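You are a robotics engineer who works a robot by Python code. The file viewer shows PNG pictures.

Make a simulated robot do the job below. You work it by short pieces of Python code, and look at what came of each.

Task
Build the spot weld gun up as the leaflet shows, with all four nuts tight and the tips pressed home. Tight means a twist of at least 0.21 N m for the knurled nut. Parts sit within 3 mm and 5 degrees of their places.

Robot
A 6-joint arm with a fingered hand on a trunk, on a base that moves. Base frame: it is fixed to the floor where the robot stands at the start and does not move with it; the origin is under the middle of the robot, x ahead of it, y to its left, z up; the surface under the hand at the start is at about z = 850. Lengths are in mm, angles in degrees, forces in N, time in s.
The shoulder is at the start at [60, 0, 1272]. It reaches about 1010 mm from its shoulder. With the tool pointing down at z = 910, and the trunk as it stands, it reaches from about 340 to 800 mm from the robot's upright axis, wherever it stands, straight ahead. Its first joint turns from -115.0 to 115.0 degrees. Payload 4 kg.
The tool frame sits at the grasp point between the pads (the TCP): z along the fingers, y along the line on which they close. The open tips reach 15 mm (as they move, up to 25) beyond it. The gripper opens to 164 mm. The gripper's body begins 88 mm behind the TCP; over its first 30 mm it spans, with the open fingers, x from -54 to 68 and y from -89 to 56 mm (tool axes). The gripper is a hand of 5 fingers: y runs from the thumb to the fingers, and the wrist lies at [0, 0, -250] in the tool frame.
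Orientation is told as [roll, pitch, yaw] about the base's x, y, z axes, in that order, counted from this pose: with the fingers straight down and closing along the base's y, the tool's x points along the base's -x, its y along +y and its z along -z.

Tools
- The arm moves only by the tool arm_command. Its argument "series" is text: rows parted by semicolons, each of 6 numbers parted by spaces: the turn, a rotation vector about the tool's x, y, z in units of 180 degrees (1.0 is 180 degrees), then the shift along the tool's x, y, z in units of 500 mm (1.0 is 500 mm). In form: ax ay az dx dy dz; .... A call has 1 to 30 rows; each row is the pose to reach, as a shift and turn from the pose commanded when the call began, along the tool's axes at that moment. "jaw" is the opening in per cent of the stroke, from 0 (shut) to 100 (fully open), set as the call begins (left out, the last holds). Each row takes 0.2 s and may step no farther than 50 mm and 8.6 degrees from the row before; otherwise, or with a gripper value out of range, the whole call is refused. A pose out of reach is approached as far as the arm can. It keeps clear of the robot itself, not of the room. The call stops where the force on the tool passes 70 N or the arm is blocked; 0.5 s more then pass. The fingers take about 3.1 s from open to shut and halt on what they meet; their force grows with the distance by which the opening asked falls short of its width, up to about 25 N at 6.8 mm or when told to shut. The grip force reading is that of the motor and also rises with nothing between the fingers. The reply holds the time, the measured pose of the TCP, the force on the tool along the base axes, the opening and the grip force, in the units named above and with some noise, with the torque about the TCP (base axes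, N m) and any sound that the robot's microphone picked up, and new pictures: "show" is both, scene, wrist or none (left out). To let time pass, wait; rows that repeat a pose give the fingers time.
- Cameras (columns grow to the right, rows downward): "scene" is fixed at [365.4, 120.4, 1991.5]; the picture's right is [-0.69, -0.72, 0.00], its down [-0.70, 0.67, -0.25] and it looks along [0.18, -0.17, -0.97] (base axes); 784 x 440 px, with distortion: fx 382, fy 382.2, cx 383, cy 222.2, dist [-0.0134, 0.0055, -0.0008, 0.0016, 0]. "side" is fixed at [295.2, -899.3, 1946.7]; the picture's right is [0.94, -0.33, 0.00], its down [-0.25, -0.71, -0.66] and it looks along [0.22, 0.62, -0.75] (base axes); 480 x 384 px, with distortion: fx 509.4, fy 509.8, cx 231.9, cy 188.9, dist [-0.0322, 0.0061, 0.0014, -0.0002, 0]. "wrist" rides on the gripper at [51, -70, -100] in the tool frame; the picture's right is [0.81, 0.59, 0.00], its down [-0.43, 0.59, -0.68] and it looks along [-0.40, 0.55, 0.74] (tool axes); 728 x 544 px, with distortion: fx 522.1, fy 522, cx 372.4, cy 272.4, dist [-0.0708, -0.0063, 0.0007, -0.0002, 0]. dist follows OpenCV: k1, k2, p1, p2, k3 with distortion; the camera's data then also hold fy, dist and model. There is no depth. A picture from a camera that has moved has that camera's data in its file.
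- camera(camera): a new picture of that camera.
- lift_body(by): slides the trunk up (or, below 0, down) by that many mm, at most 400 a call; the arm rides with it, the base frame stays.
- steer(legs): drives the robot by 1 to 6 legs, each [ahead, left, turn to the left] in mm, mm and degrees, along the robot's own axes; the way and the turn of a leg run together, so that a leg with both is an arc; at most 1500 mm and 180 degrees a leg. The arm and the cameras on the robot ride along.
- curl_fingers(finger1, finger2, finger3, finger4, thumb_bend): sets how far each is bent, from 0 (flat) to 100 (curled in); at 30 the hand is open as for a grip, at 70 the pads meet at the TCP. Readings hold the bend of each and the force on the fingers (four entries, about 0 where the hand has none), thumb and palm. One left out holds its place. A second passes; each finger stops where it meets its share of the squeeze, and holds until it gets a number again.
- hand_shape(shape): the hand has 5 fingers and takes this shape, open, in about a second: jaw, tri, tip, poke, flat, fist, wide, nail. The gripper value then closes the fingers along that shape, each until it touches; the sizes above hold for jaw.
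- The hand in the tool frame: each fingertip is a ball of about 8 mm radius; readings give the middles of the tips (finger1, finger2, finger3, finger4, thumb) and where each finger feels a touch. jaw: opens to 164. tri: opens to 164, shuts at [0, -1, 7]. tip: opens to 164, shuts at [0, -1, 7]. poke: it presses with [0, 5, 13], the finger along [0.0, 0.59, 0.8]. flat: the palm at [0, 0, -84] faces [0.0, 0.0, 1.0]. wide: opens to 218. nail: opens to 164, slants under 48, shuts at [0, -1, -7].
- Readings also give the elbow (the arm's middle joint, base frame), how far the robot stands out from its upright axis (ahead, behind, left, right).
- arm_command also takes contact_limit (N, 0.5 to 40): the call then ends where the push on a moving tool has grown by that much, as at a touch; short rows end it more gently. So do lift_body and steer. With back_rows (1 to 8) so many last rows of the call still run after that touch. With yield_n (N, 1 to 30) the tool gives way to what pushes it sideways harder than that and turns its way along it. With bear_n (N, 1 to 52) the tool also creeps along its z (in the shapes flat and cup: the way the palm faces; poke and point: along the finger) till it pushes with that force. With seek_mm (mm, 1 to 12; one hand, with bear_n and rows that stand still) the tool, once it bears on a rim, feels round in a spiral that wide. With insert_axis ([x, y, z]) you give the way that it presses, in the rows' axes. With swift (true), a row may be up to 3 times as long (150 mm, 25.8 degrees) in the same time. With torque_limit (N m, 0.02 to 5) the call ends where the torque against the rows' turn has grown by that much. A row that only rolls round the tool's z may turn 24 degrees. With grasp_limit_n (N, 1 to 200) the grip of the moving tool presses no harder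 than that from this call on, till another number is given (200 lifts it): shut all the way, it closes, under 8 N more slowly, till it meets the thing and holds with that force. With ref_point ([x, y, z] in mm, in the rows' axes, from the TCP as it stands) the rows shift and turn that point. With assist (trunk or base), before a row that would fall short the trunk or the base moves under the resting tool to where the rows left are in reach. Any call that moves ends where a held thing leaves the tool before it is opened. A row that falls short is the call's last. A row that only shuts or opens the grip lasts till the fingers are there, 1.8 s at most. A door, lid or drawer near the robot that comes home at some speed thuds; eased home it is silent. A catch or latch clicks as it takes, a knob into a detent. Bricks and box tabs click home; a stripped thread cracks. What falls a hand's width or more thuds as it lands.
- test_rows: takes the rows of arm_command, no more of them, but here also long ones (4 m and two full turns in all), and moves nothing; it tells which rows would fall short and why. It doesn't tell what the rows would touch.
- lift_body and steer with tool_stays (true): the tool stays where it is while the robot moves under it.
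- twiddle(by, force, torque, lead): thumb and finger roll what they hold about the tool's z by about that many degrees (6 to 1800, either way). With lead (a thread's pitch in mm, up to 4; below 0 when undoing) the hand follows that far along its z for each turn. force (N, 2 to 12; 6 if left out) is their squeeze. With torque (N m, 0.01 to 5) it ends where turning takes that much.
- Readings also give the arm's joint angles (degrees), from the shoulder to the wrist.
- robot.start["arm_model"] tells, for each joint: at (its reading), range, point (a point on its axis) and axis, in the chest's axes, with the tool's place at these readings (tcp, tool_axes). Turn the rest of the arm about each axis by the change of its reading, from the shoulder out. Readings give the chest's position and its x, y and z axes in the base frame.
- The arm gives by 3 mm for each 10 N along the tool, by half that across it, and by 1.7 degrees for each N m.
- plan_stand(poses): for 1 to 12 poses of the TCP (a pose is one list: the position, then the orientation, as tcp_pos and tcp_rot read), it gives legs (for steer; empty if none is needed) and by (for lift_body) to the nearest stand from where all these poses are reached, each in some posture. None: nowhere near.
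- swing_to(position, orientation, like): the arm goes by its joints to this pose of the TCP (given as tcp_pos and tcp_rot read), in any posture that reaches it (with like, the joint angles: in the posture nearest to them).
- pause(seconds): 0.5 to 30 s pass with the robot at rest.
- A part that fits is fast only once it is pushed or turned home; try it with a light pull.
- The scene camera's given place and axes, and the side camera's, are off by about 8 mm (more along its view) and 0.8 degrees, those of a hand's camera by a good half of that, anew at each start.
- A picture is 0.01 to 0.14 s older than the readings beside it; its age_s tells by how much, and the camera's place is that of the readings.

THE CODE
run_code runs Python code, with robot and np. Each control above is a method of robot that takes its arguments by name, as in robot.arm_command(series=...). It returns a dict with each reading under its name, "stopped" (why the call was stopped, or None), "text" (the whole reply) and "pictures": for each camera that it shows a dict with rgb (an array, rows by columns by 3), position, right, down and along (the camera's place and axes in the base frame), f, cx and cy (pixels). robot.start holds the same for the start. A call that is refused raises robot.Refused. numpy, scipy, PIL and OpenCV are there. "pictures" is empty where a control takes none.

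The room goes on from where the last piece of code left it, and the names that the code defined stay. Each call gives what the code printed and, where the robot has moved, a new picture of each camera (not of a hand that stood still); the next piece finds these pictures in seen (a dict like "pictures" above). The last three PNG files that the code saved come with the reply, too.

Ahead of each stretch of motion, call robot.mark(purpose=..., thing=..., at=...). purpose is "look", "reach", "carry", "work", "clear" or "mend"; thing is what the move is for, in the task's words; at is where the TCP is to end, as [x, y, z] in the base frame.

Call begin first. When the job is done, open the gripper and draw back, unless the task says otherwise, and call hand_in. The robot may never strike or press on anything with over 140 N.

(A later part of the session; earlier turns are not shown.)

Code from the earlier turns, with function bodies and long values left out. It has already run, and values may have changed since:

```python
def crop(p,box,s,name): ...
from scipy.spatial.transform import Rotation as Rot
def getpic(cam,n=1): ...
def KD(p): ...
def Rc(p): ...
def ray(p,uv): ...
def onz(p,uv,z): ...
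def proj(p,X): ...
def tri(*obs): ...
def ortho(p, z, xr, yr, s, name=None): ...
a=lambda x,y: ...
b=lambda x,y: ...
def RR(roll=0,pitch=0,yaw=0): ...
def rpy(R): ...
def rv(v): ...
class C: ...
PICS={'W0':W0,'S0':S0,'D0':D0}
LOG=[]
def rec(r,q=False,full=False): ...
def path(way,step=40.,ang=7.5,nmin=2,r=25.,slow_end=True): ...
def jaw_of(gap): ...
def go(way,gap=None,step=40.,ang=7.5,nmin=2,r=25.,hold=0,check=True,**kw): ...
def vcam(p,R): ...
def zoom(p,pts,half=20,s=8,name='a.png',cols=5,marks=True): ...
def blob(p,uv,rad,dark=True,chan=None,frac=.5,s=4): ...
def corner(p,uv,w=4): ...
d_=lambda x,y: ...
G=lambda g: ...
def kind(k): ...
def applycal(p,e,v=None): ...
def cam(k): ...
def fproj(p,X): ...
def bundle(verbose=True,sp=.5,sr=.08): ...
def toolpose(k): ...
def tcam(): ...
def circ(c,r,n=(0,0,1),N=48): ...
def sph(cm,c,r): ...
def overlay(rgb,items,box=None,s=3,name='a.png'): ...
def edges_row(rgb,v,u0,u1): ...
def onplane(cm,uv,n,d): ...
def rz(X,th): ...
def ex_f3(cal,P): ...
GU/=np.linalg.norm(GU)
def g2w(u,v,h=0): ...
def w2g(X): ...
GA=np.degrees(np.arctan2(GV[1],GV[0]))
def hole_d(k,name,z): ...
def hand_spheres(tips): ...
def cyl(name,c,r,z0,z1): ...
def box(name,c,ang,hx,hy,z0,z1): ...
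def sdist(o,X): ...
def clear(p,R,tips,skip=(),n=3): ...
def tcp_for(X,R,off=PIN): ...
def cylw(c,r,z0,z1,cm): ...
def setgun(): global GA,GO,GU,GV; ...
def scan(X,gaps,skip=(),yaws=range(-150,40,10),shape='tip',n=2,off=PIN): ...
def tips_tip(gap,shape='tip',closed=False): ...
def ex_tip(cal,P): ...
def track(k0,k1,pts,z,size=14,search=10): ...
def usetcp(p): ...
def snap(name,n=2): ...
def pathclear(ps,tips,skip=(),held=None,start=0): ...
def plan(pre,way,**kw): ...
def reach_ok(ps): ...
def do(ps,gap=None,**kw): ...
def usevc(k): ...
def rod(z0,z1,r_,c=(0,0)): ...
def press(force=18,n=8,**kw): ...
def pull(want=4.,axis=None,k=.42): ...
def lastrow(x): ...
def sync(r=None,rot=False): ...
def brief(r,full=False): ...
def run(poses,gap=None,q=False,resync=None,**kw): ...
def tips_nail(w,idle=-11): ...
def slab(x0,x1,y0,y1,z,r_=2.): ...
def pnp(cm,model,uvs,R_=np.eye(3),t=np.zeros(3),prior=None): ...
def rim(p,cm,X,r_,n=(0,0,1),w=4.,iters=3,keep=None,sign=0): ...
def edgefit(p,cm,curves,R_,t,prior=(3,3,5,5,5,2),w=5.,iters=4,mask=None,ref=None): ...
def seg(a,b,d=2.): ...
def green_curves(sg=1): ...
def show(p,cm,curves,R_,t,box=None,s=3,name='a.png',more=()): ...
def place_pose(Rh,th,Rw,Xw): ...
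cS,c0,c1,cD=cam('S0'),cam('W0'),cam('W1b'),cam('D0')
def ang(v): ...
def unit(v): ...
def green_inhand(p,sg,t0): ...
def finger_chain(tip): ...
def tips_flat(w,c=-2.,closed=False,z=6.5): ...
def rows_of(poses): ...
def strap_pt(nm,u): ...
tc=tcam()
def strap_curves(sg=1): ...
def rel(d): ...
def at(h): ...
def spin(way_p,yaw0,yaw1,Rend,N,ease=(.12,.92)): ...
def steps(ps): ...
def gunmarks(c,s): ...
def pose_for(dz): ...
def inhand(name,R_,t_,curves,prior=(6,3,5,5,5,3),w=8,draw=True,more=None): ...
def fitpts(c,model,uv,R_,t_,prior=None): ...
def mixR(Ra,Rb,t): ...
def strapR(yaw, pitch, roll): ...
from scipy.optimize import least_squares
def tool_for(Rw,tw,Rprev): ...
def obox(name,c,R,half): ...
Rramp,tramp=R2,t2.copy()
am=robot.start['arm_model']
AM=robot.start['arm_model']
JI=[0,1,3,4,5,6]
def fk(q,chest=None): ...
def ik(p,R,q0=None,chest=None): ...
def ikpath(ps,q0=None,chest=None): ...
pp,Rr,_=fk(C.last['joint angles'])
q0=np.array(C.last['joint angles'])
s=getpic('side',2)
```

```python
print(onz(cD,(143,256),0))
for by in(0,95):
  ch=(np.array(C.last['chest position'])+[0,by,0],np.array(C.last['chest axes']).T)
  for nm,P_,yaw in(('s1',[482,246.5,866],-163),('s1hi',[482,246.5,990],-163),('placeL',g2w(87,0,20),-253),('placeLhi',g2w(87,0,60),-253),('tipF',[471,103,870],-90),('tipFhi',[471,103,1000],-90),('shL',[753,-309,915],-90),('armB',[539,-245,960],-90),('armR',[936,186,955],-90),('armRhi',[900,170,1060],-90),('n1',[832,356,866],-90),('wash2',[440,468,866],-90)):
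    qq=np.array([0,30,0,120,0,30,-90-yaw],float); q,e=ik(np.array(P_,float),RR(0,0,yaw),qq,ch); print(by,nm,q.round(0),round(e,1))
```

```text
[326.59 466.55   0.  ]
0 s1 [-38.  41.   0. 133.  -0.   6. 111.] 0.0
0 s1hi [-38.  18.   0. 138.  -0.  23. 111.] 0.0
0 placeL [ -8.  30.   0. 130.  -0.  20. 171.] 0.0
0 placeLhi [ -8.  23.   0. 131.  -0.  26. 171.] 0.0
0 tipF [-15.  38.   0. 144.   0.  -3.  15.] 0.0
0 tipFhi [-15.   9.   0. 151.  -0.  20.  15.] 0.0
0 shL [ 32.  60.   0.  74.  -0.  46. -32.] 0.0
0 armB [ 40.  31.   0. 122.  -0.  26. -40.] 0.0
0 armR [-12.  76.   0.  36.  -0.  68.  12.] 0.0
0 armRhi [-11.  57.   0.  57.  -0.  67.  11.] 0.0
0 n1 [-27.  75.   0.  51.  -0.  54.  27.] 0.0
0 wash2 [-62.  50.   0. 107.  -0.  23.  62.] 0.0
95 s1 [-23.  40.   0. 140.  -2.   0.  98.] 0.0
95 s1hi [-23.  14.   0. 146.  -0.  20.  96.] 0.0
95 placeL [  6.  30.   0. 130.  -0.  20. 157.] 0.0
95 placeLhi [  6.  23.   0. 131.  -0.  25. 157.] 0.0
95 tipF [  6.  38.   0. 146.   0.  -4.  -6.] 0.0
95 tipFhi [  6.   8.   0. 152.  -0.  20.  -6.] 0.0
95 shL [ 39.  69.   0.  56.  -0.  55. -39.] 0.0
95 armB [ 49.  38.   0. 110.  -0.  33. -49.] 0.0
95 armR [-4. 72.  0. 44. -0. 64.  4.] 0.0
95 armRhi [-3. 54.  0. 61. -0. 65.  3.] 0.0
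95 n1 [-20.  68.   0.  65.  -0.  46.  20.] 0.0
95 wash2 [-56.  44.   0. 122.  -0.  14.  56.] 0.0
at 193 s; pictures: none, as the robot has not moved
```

```python
phi=12
r=rec(robot.steer(legs=[[-30,85,0]],tool_stays=True)); print(r['robot x, y, heading'],r['stopped'],r['joint angles'],C.p)
sync(r,rot=True)
Rg=Rramp@rv([0,-(19.4-phi),0]); Pg=tramp+Rramp@[-27,0,5+3.3]-Rg@np.array([0,-2.6,6.5])
R0_=C.R.copy(); p0=C.p.copy(); hov=Pg-Rg[:,2]*20
ps=[(p0,R0_@rv([0,0,a])) for a in(12,35,58.5,82,105.5,129,152.5,174)]+[(p0+(hov-p0)*.1,mixR(R0_@rv([0,0,174]),Rg,.5)),(p0+(hov-p0)*.45,Rg),(p0+(hov-p0)*.85,Rg),(hov,Rg)]
print(steps(ps),ikpath(ps+[(Pg,Rg)])[-2:].round(1),pathclear(ps,tips_tip(45))); reach_ok(ps)
rec(robot.hand_shape(shape='tip'))
r=run(ps,gap=42)
print(r['fingertips'],r['joint angles'])
Rh,th,R3,t3=inhand('ST22',Rramp,tramp,strap_curves(1),w=12,prior=(3,3,3,5,5,4),more=lambda c:gunmarks(c,-1))
print('strap in tool',[(th+Rh@q).round(1) for q in ([-27,15,5],[-27,-15,5])],Rot.from_matrix(Rh).as_rotvec(degrees=True))
```

```text
t=195.5 pos [645.1, -92.1, 1008.0] rot [-2.0, -12.7, -66.3] F [-0.6, -0.5, 0.6] T [0.01, 0.02, -0.04] gap 47.1 gf 0.0 ff [0.0, 0.0, 0.0, 0.0, 0.1, 0.0]
[121.2, 118.1, -0.1] None [19.2, 29.8, 0.0, 114.7, -21.7, 30.0, -24.3] [ 645.61  -89.53 1008.21]
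(np.float64(12.8), np.float64(23.5)) [[ 19.8  34.7   0.  112.4 -21.9  28.1 162.8   0. ]
 [ 20.2  37.4   0.  111.5 -23.2  26.3 163.9   0. ]] [(5.7, 'ramph', 'f3.2', 11), (6.9, 'ramp', 'f2.2', 11)]
t=196.4 pos [644.7, -92.0, 1008.3] rot [-1.9, -12.8, -66.4] F [0.5, 0.1, -0.4] T [0.0, -0.01, 0.02] gap 155.4 gf 0.2 ff [0.0, 0.1, 0.0, 0.0, 0.0, 0.0]
t=199.3 pos [647.6, -96.3, 978.2] rot [0.7, 12.0, 106.2] F [-0.3, 0.0, 0.7] T [-0.02, -0.02, -0.02] gap 43.5 gf 0.1 ff [0.1, 0.0, 0.0, 0.1, 0.0, 0.0]
    miss [-0.1  0.6  1.7] [-0.  -0.  -0.2]
[[110.2, -36.0, -8.7], [14.1, 18.4, 5.3], [-14.0, 18.4, 4.4], [-108.1, -34.3, -7.2], [0.0, -26.9, 3.9]] [19.9, 34.3, 0.0, 113.0, -21.9, 27.8, 162.9]
edgefit n 270 rot [ 0.1  -1.56  0.1 ] t [ 658.43 -123.24  969.43] med 0.31 sd [0.11 0.25 0.14 0.09 0.09 0.18]
strap in tool [array([ 0.3, 11.7, 23.5]), array([  0.4, -18.3,  22.7])] [1.52 7.69 0.13]
at 199 s; pictures: scene, wrist, side, a.png
```

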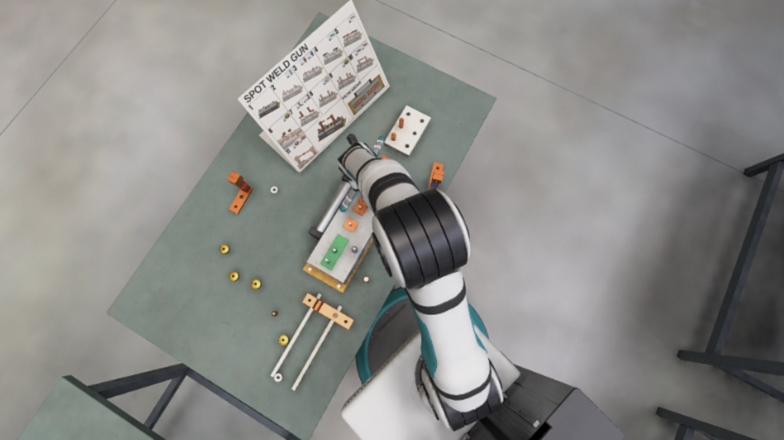

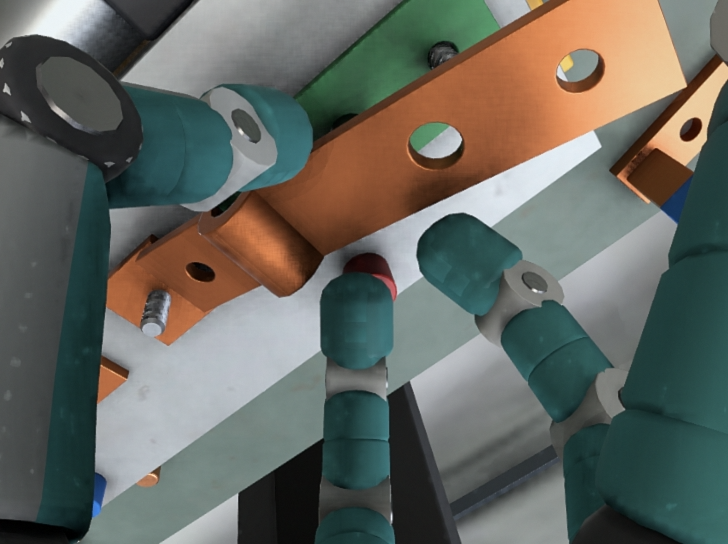

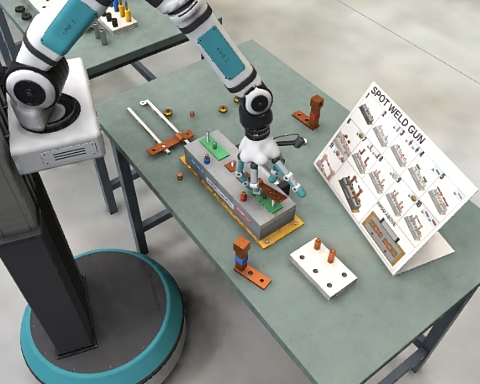

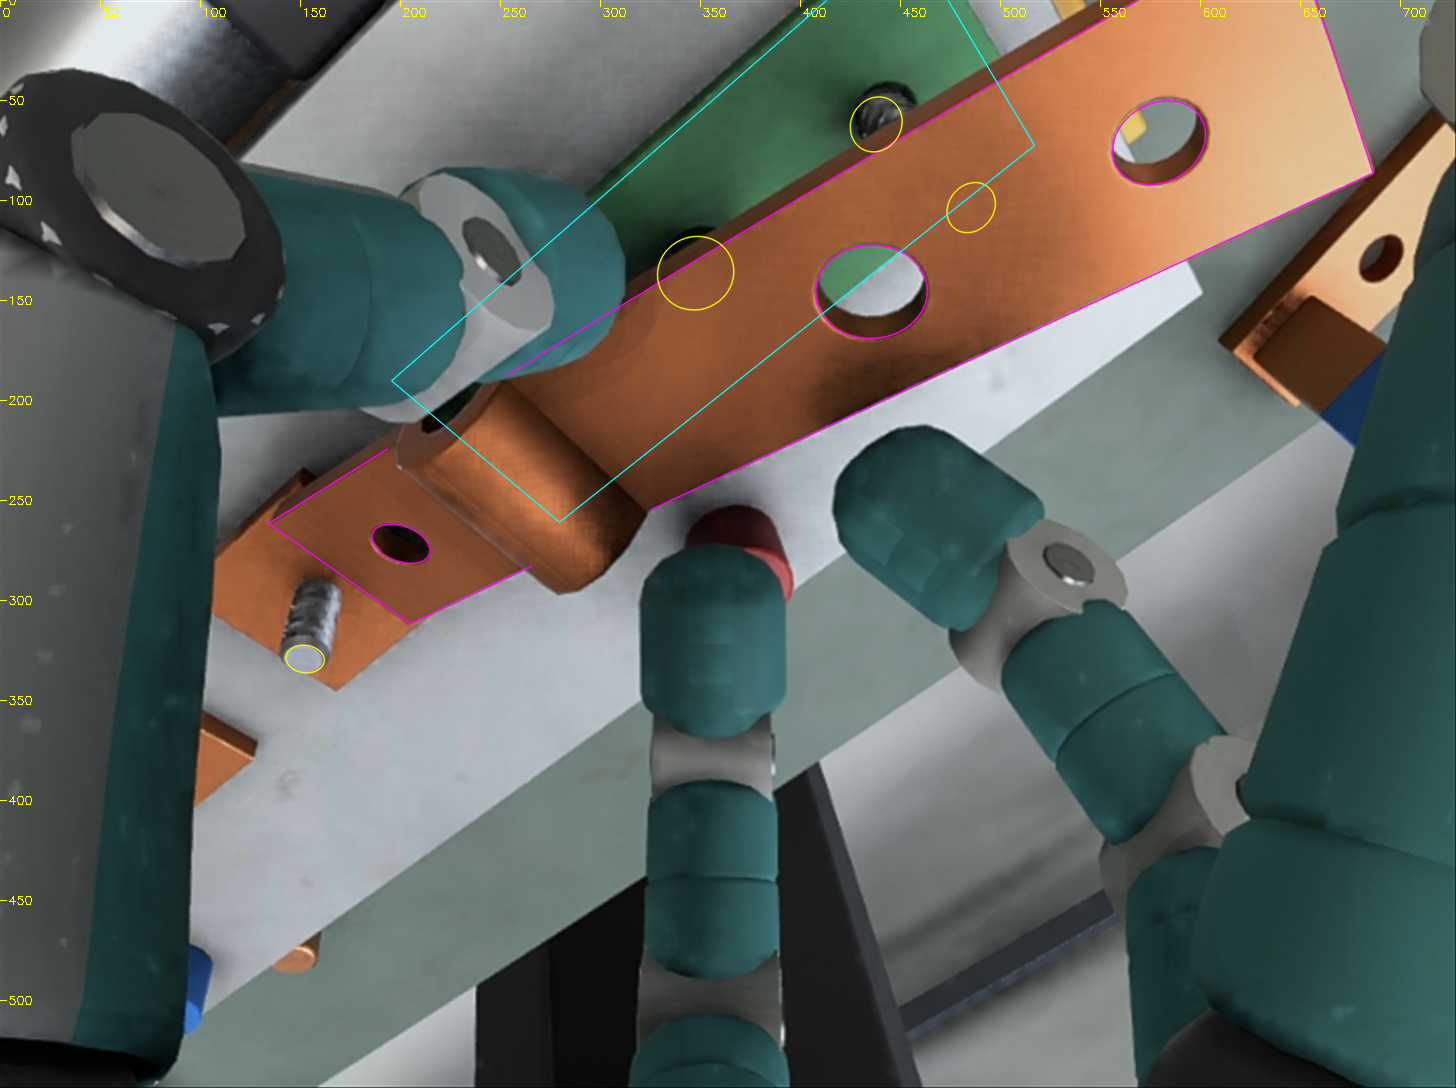

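```python
p=PICS['ST22']
items=[]
for tips,col in((C.last['fingertips'],(255,0,255)),(tips_tip(42),(255,255,0))):
    for i in(1,2,4):
        X=np.array(tips[i],float); items.append((tc,circ(X,8,X-np.array(tc['position'])),col))
overlay(p['rgb'],items,(150,40,560,400),3,'a.png')
for x in LOG:
    if x.get('shape')=='tip' and x['t']<160 and not x.get('touch'): print(x['t'],x['finger_gap'],x['fingertips'][1],x['fingertips'][4])
```

```text
2.9 164.1 [53.5, 73.8, 7.7] [0.0, -89.6, 7.1]
5.9 164.0 [53.5, 73.8, 7.7] [0.0, -89.6, 7.1]
8.5 39.8 [14.3, 19.5, 6.1] [-0.7, -27.9, 6.3]
10.0 22.3 [10.9, 14.8, 6.1] [0.6, -18.9, 5.7]
11.5 22.2 [11.1, 14.8, 7.0] [0.6, -18.9, 5.7]
23.9 22.3 [11.1, 15.0, 6.3] [-0.2, -19.4, 6.6]
27.2 22.4 [11.1, 15.0, 6.3] [-0.2, -19.4, 6.6]
28.8 22.4 [11.1, 15.0, 6.3] [-0.2, -19.4, 6.6]
42.5 26.7 [13.3, 16.2, 6.3] [0.3, -21.0, 7.0]
46.2 26.7 [13.3, 16.2, 6.3] [0.3, -21.0, 7.0]
60.1 30.3 [13.2, 18.0, 7.1] [0.4, -22.5, 5.8]
64.6 30.0 [13.2, 18.0, 7.1] [0.4, -22.5, 5.8]
66.2 30.0 [13.2, 18.0, 7.1] [0.4, -22.5, 5.8]
77.9 31.1 [13.5, 17.9, 6.1] [0.6, -21.9, 6.0]
81.3 30.6 [13.5, 17.9, 6.1] [0.6, -21.9, 6.0]
148.3 152.8 [51.5, 71.8, 6.7] [0.5, -87.0, 7.1]
151.7 43.3 [17.6, 24.1, 6.9] [-0.2, -30.2, 5.9]
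152.8 43.3 [17.6, 24.1, 6.9] [-0.2, -30.2, 5.9]
154.0 43.3 [17.6, 24.1, 6.9] [-0.2, -30.2, 5.9]
at 199 s; pictures: a.png
```

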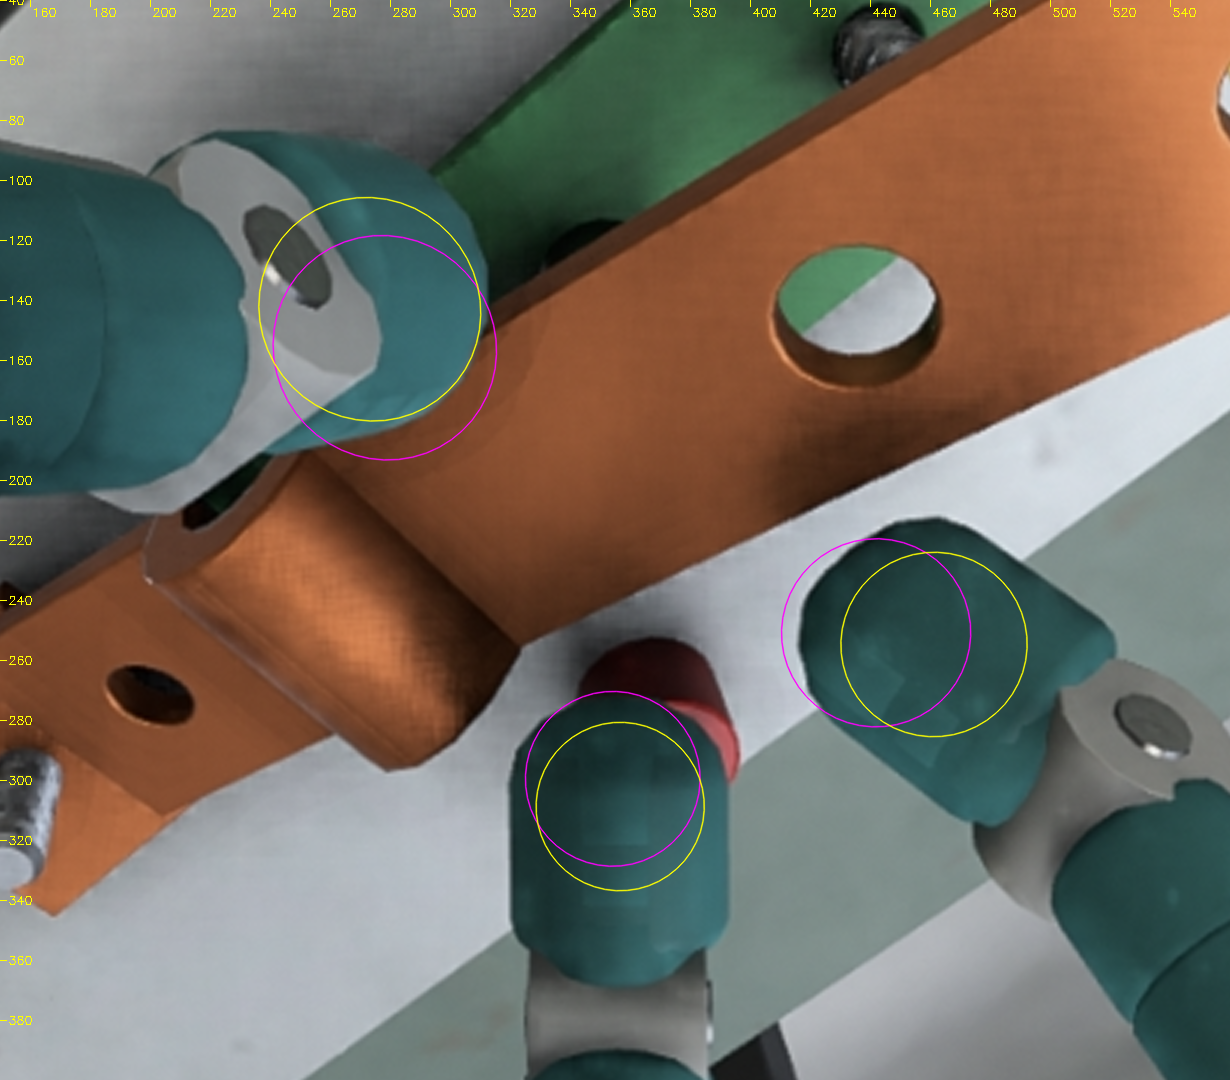

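```python
mid=th+Rh@[-27.3,0,5]; Rn=C.R@rv([2.3,0,0])
Pn=C.p+C.R@mid-Rn@np.array([0,-2.8,3.5])
print(w2g(Pn),clear(Pn,Rn,tips_tip(42),n=4),ik(Pn,Rn)[0].round(1))
ax=Rn[:,2]
ps=[(Pn-ax*d,Rn) for d in(15,10.5,6,3,1,0)]
r=run(ps,contact_limit=3,resync=False)
print(r['fingertips'])
Rh,th,R3,t3=inhand('ST23',R3,t3,strap_curves(1),w=10,prior=(3,3,3,5,5,4))
print('strap in tool',[(th+Rh@q).round(1) for q in ([-39,15,5],[-15,15,5],[-27,-15,5])],Rot.from_matrix(Rh).as_rotvec(degrees=True))
```

```text
[-110.3    -1.82   34.43] [(-0.9, 'fitR2', 'f3.2'), (1.9, 'ramp', 'f3.2'), (2.9, 'ramph', 'f3.2'), (7.7, 'fitR', 'f3.2')] [ 20.9  36.6   0.  113.  -22.   23.3 162.3]
t=200.8 pos [648.9, -100.2, 956.9] rot [-1.5, 12.0, 106.5] F [0.9, 0.6, 1.7] T [0.01, 0.07, -0.02] gap 41.6 gf 0.2 ff [0.0, 0.0, 1.2, 0.0, 0.0, 0.0]
    touch : [None, None, [-26.5, 42.6, -1.1], None, None]
    miss [-0.   0.4 -1. ] [-0.1  0.1  0.1]
[[113.4, -35.8, -10.9], [16.7, 22.4, 7.2], [-17.4, 23.5, 6.1], [-112.7, -35.9, -10.5], [-0.4, -29.1, 7.9]]
edgefit n 285 rot [-0.1   0.45 -0.02] t [ 657.97 -122.45  967.5 ] med 0.32 sd [0.09 0.21 0.12 0.08 0.07 0.14]
strap in tool [array([-12.5,  12.5,   4.5]), array([11.3, 12.6,  1.3]), array([ -0.4, -17.4,   3.5])] [-1.21  7.66  0.17]
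at 201 s; pictures: scene, wrist, side, a.png
```

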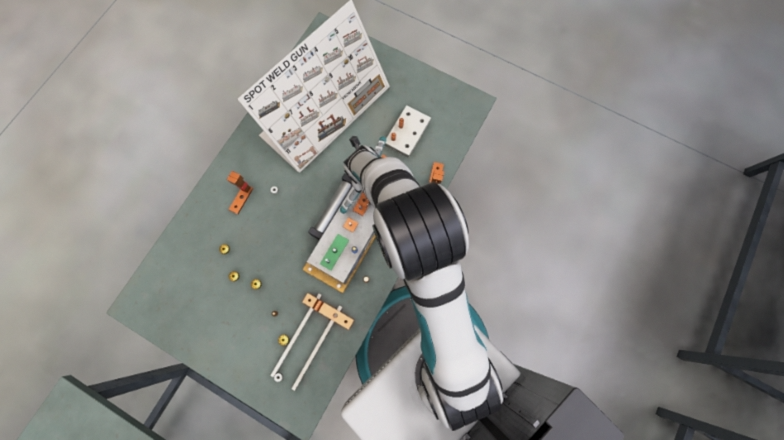

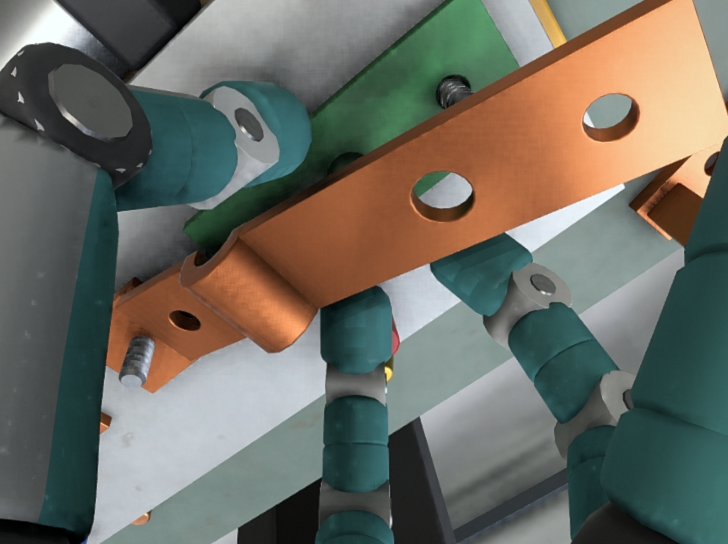

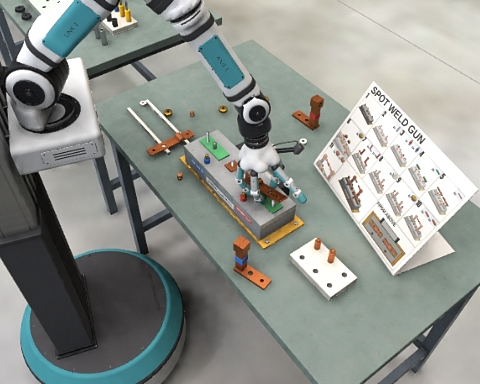

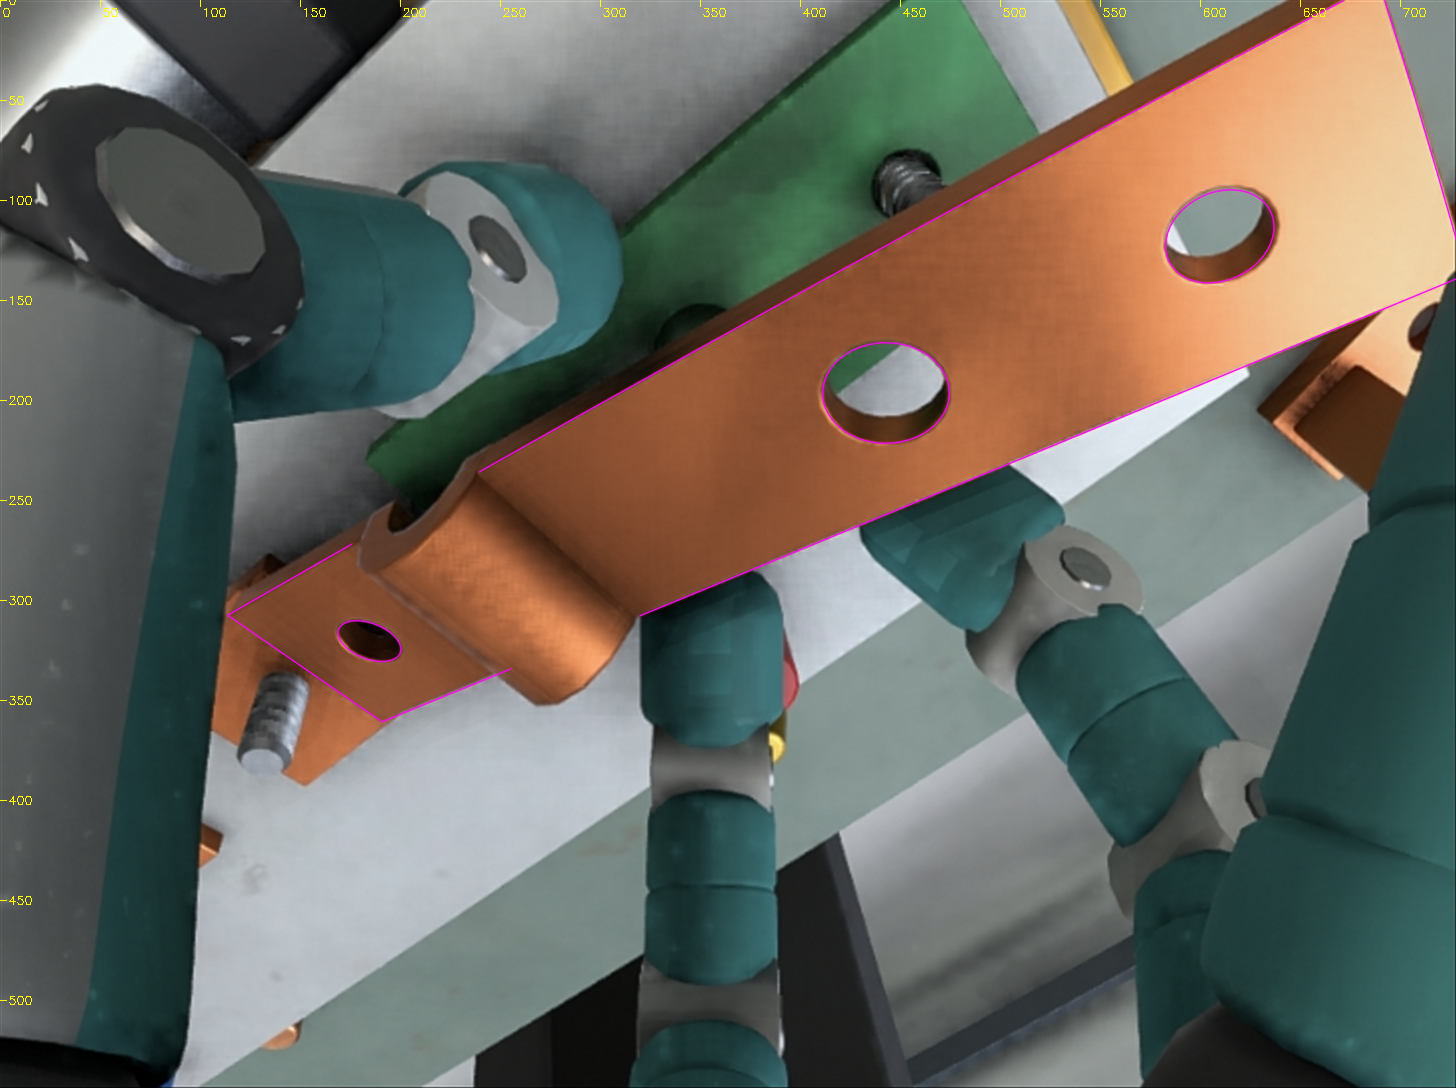

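```python
r=run([(C.p,C.R)]*2,gap=31.5,grasp_limit_n=7,resync=False)
print(r['fingertips'])
Rh,th,R3,t3=inhand('ST24',R3,t3,strap_curves(1),w=8,prior=(4,4,4,5,5,4))
print('strap in tool',[(th+Rh@q).round(1) for q in ([-39,15,5],[-15,15,5],[-27,-15,5])],Rot.from_matrix(Rh).as_rotvec(degrees=True))
for x in (-102.5,-28,12,53): print(x,'gun',[w2g(t3+R3@[x,y,z]).round(1) for y,z in((15,5),(-15,5))])
```

```text
t=202.6 pos [648.7, -98.5, 957.2] rot [-1.6, 11.8, 106.4] F [-0.2, 0.2, 0.5] T [0.02, 0.0, 0.02] gap 30.9 gf 1.0 ff [0.0, 0.6, 0.9, 0.1, 1.1, 0.0]
    mean force : [-0.06, 0.05, 0.22]
    touch : [None, [13.1, 13.2, -0.4], [-13.9, 13.1, 4.4], None, [-0.9, -17.3, 3.0]]
    miss [-0.2  2.1 -0.7] [0.2 0.  0. ]
[[106.3, -35.7, -5.1], [13.4, 18.5, 5.5], [-13.7, 18.8, 7.5], [-103.1, -33.9, -3.0], [0.6, -22.7, 5.8]]
edgefit n 202 rot [-2.18 -0.18  0.51] t [ 660.62 -119.43  973.13] med 0.67 sd [0.15 0.56 0.35 0.27 0.16 0.5 ]
strap in tool [array([-11.2,   9.8,   0.6]), array([12.4,  9.5, -3.5]), array([  0.4, -20.3,  -0.6])] [-1.56 10.   -0.58]
-102.5 gun [array([-38.4, -10.7,   7. ]), array([-38.6,  19.3,   6.9])]
-28 gun [array([-107.5,  -11.1,   34.6]), array([-107.7,   18.9,   34.6])]
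12 gun [array([-144.7,  -11.3,   49.5]), array([-144.9,   18.7,   49.4])]
53 gun [array([-182.7,  -11.5,   64.7]), array([-182.9,   18.5,   64.7])]
at 203 s; pictures: scene, wrist, side, a.png
```

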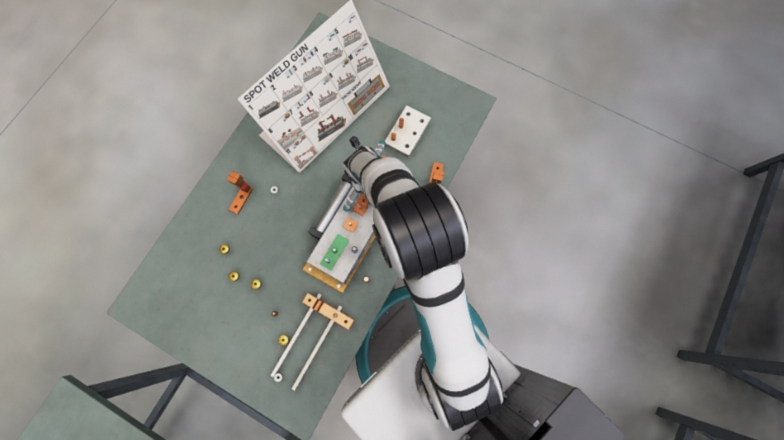

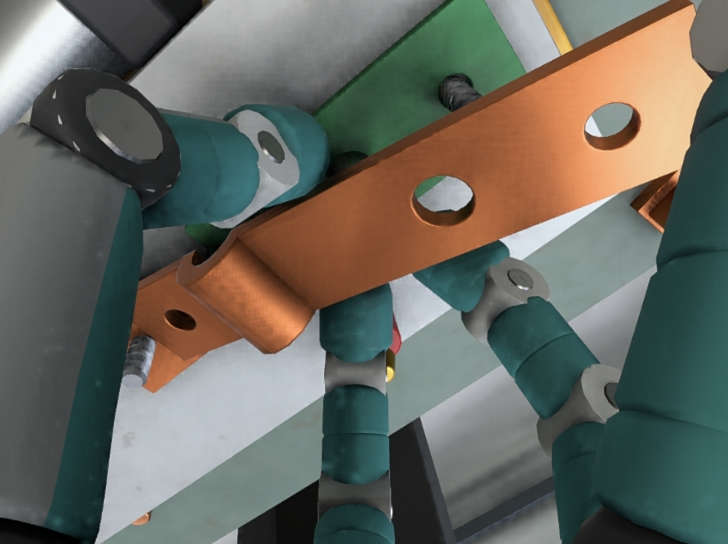

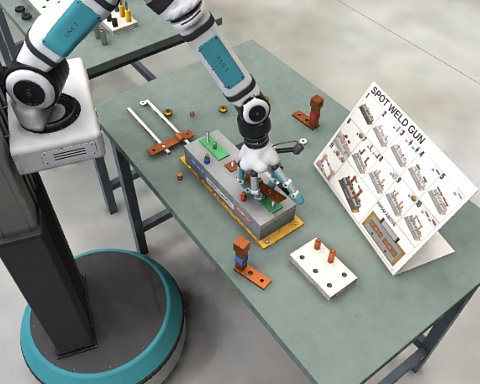

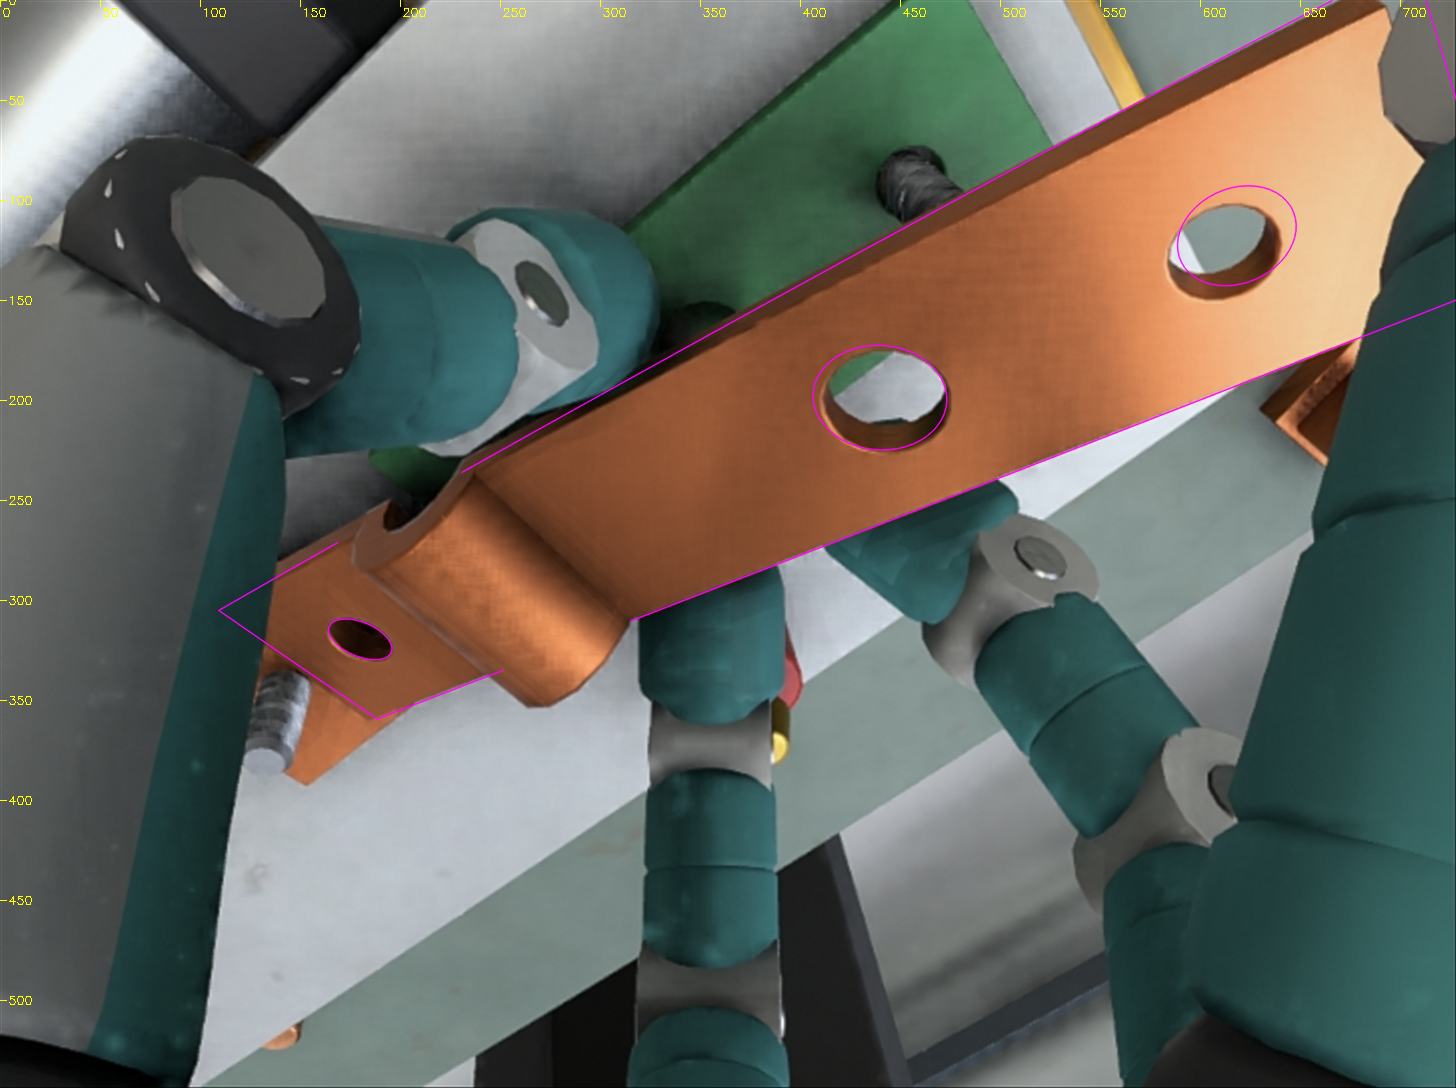

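```python
p=PICS['ST24']; c=cam('ST24'); r=C.last; Rt=RR(*r['tcp_rot']); pt=np.array(r['tcp_pos'])
R4,t4=fitpts(c,[(0,0,0),(35,0,0),(-87,0,0),(-102.5,15,0)],[(443,200.5),(612,125.5),(180,320),(186,360)],Rramp,tramp,prior=[3,3,3,9,9,3])
R4,t4=edgefit(p,c,strap_curves(1),R4,t4,w=2.5); Rh,th=Rt.T@R4,Rt.T@(t4-pt)
print('strap in tool',[(th+Rh@q).round(1) for q in ([-39,15,5],[-15,15,5],[-27,-15,5])],Rot.from_matrix(Rh).as_rotvec(degrees=True))
robot.mark(purpose='carry',thing='copper strap (right)',at=g2w(-87,-2,20).round(1).tolist())
p0=C.p.copy(); R0_=C.R.copy()
ps=[(p0,R0_),(p0+[0,0,2],R0_),(p0+[0,0,6]-GU*.5,R0_@rv([0,-1.5,0])),(p0+[0,0,11]-GU*1,R0_@rv([0,-4,0])),(p0+[0,0,14]-GU*1,R0_@rv([0,-6,0]))]
r=run(ps,gap=28,grasp_limit_n=6,resync=False)
print(r['fingertips'])
Rt=RR(*r['tcp_rot']); pt=np.array(r['tcp_pos'])
p=snap('ST25',2); crop(p,(0,0,728,544),2,'a.png')
```

```text
res [ 0.1  0.3 -0.1 -0.2  0.2 -0.2 -0.2  0.1]
edgefit n 258 rot [-0.04 -0.32 -0.  ] t [ 657.18 -120.57  968.62] med 0.3 sd [0.11 0.27 0.17 0.13 0.08 0.23]
strap in tool [array([-12.9,  12.1,   3.8]), array([10.9, 12.7,  0.5]), array([ -0.3, -17.6,   2.6])] [-0.97  7.87  1.33]
t=204.4 pos [648.5, -99.6, 971.2] rot [-1.5, 6.1, 106.4] F [0.3, 0.3, 0.8] T [0.0, -0.01, -0.01] gap 27.3 gf 0.1 ff [0.1, 0.0, 0.0, 0.0, 0.0, 0.1]
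   STOPPED: stopped in row 5: the held thing left the tool; the commanded pose is now the measured one
    miss [-0.7  1.9 -0.7] [-0.2  0.  -0.2]
[[110.4, -36.2, -9.9], [12.9, 18.5, 6.5], [-13.9, 18.0, 7.0], [-113.0, -36.1, -9.8], [0.0, -22.4, 6.2]]
at 204 s; pictures: scene, wrist, side, a.png
```

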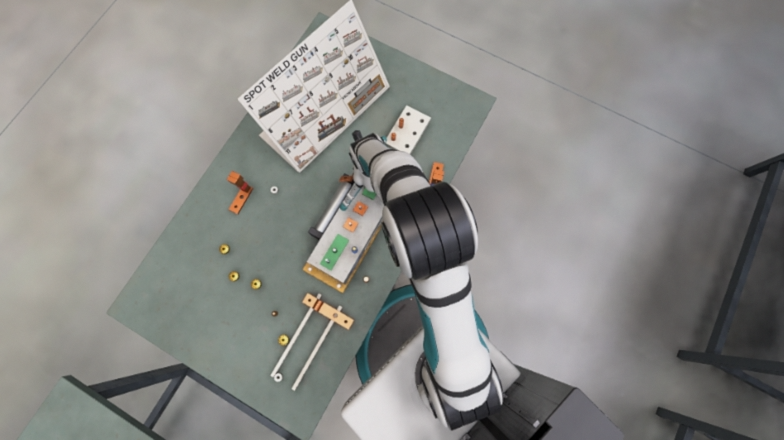

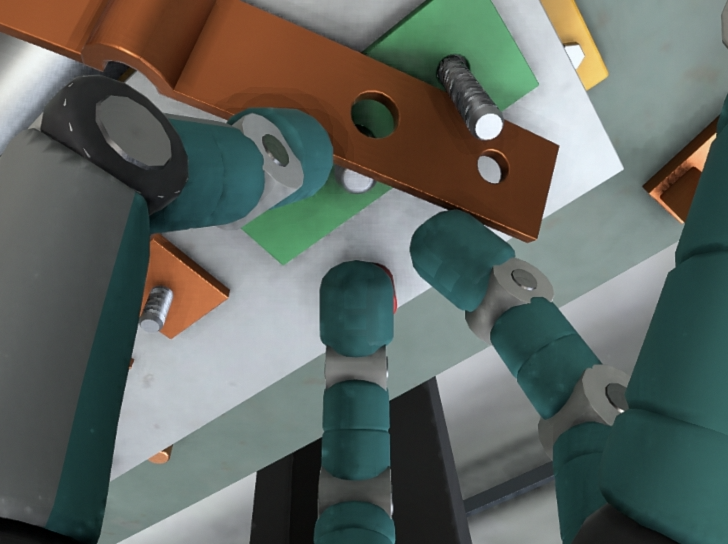

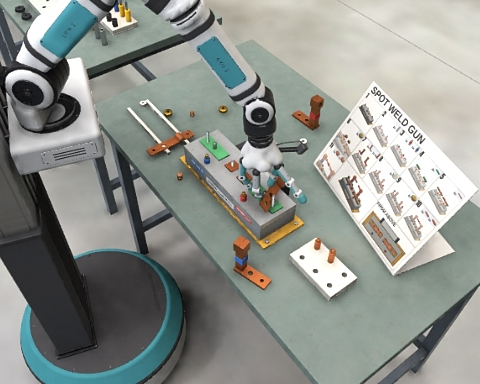

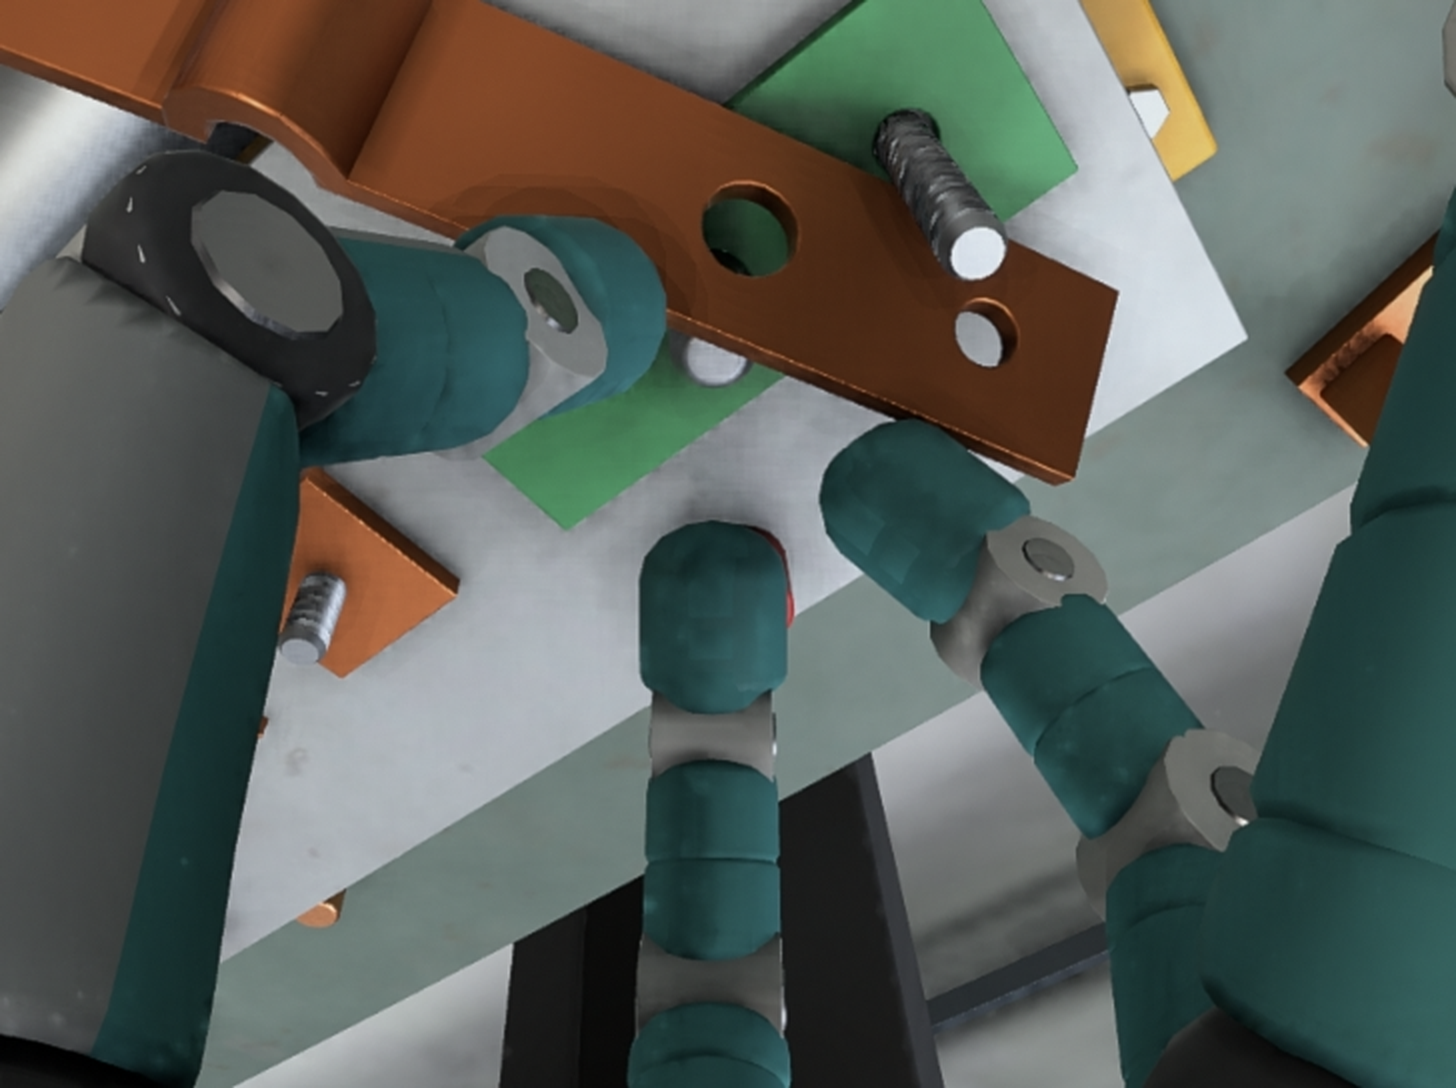

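```python
print(C.last['text'][:600])
sync(rot=True)
p=PICS['ST25']; c=cam('ST25')
Ri=rv([0,0,-55])@RR(0,0,GA-270); ti=g2w(-125,5,15)
R4,t4=fitpts(c,[(0,0,0),(35,0,0),(53,15,0),(53,-15,0),(-47.4,15,0)],[(375,114.5),(493,166),(537.5,238),(559,146),(175,89)],Ri,ti,prior=[60]*6)
R4,t4=edgefit(p,c,strap_curves(1),R4,t4,w=3)
s=least_squares(lambda x:Rot.from_matrix(strapR(*x).T@R4).as_rotvec(),[0,0,0]); print('yaw,pitch,roll',s.x.round(1))
for x in (-102.5,-71,-47,-28,0,35,53): print(x,'gun',[w2g(t4+R4@[x,y,z]).round(1) for y,z in((15,5),(-15,5))])
show(p,c,strap_curves(1),R4,t4,None,2,'a.png',gunmarks(c,-1))
sd=getpic('side',3); sc=getpic('scene',3)
overlay(sd['rgb'],[(cD,c_@R4.T+t4,(255,0,255)) for c_ in strap_curves(1)],(220,140,320,240),9,'b.png')
overlay(sc['rgb'],[(cS,c_@R4.T+t4,(255,0,255)) for c_ in strap_curves(1)],(310,150,400,230),10,'c.png')
```

```text
t: 204.4
tcp_pos: [648.5, -99.6, 971.2]
tcp_rot: [-1.5, 6.1, 106.4]
ft_force: [0.3, 0.3, 0.8]
torque: [0.0, -0.01, -0.01]
finger_gap: 27.3
gripper_force: 0.1
shape: tip
bend: [0.0, 62.0, 63.0, 0.0, 63.0]
finger forces: [0.1, 0.0, 0.0, 0.0, 0.0, 0.1]
fingertips: [[110.4, -36.2, -9.9], [12.9, 18.5, 6.5], [-13.9, 18.0, 7.0], [-113.0, -36.1, -9.8], [0.0, -22.4, 6.2]]
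joint angles: [23.4, 35.5, 0.0, 110.8, -7.7, 28.7, 146.7]
elbow: [400.2, 23.9, 1535.4]
joints allow a turn about the tool's z of: [20.0, -320.0]
trunk travel left (down, up): [-800.0, 190.0]
robot x, y, heading: [121.2, 118.1, -0.1]
s
res [-0.  -0.4 -0.3 -0.3  0.4  0.8 -0.3 -0.3  0.2  0.1]
edgefit n 198 rot [-1.01 -2.64 -0.02] t [ 665.76 -113.73  942.75] med 0.26 sd [0.58 0.29 0.22 0.25 0.07 0.53]
yaw,pitch,roll [-60.3   7.1 -46.2]
-102.5 gun [array([-64.8,  92.6,  14. ]), array([-84.2, 100.5,  -7.5])]
-71 gun [array([-80.3,  65.4,  17.8]), array([-99.7,  73.4,  -3.7])]
-47 gun [array([-92.1,  44.7,  20.8]), array([-111.5,   52.7,   -0.7])]
-28 gun [array([-101.5,   28.4,   23.1]), array([-120.8,   36.3,    1.6])]
0 gun [array([-115.3,    4.2,   26.6]), array([-134.6,   12.2,    5.1])]
35 gun [array([-132.5,  -25.9,   30.9]), array([-151.8,  -18. ,    9.4])]
53 gun [array([-141.3,  -41.5,   33.1]), array([-160.7,  -33.5,   11.6])]
at 204 s; pictures: a.png, b.png, c.png
```

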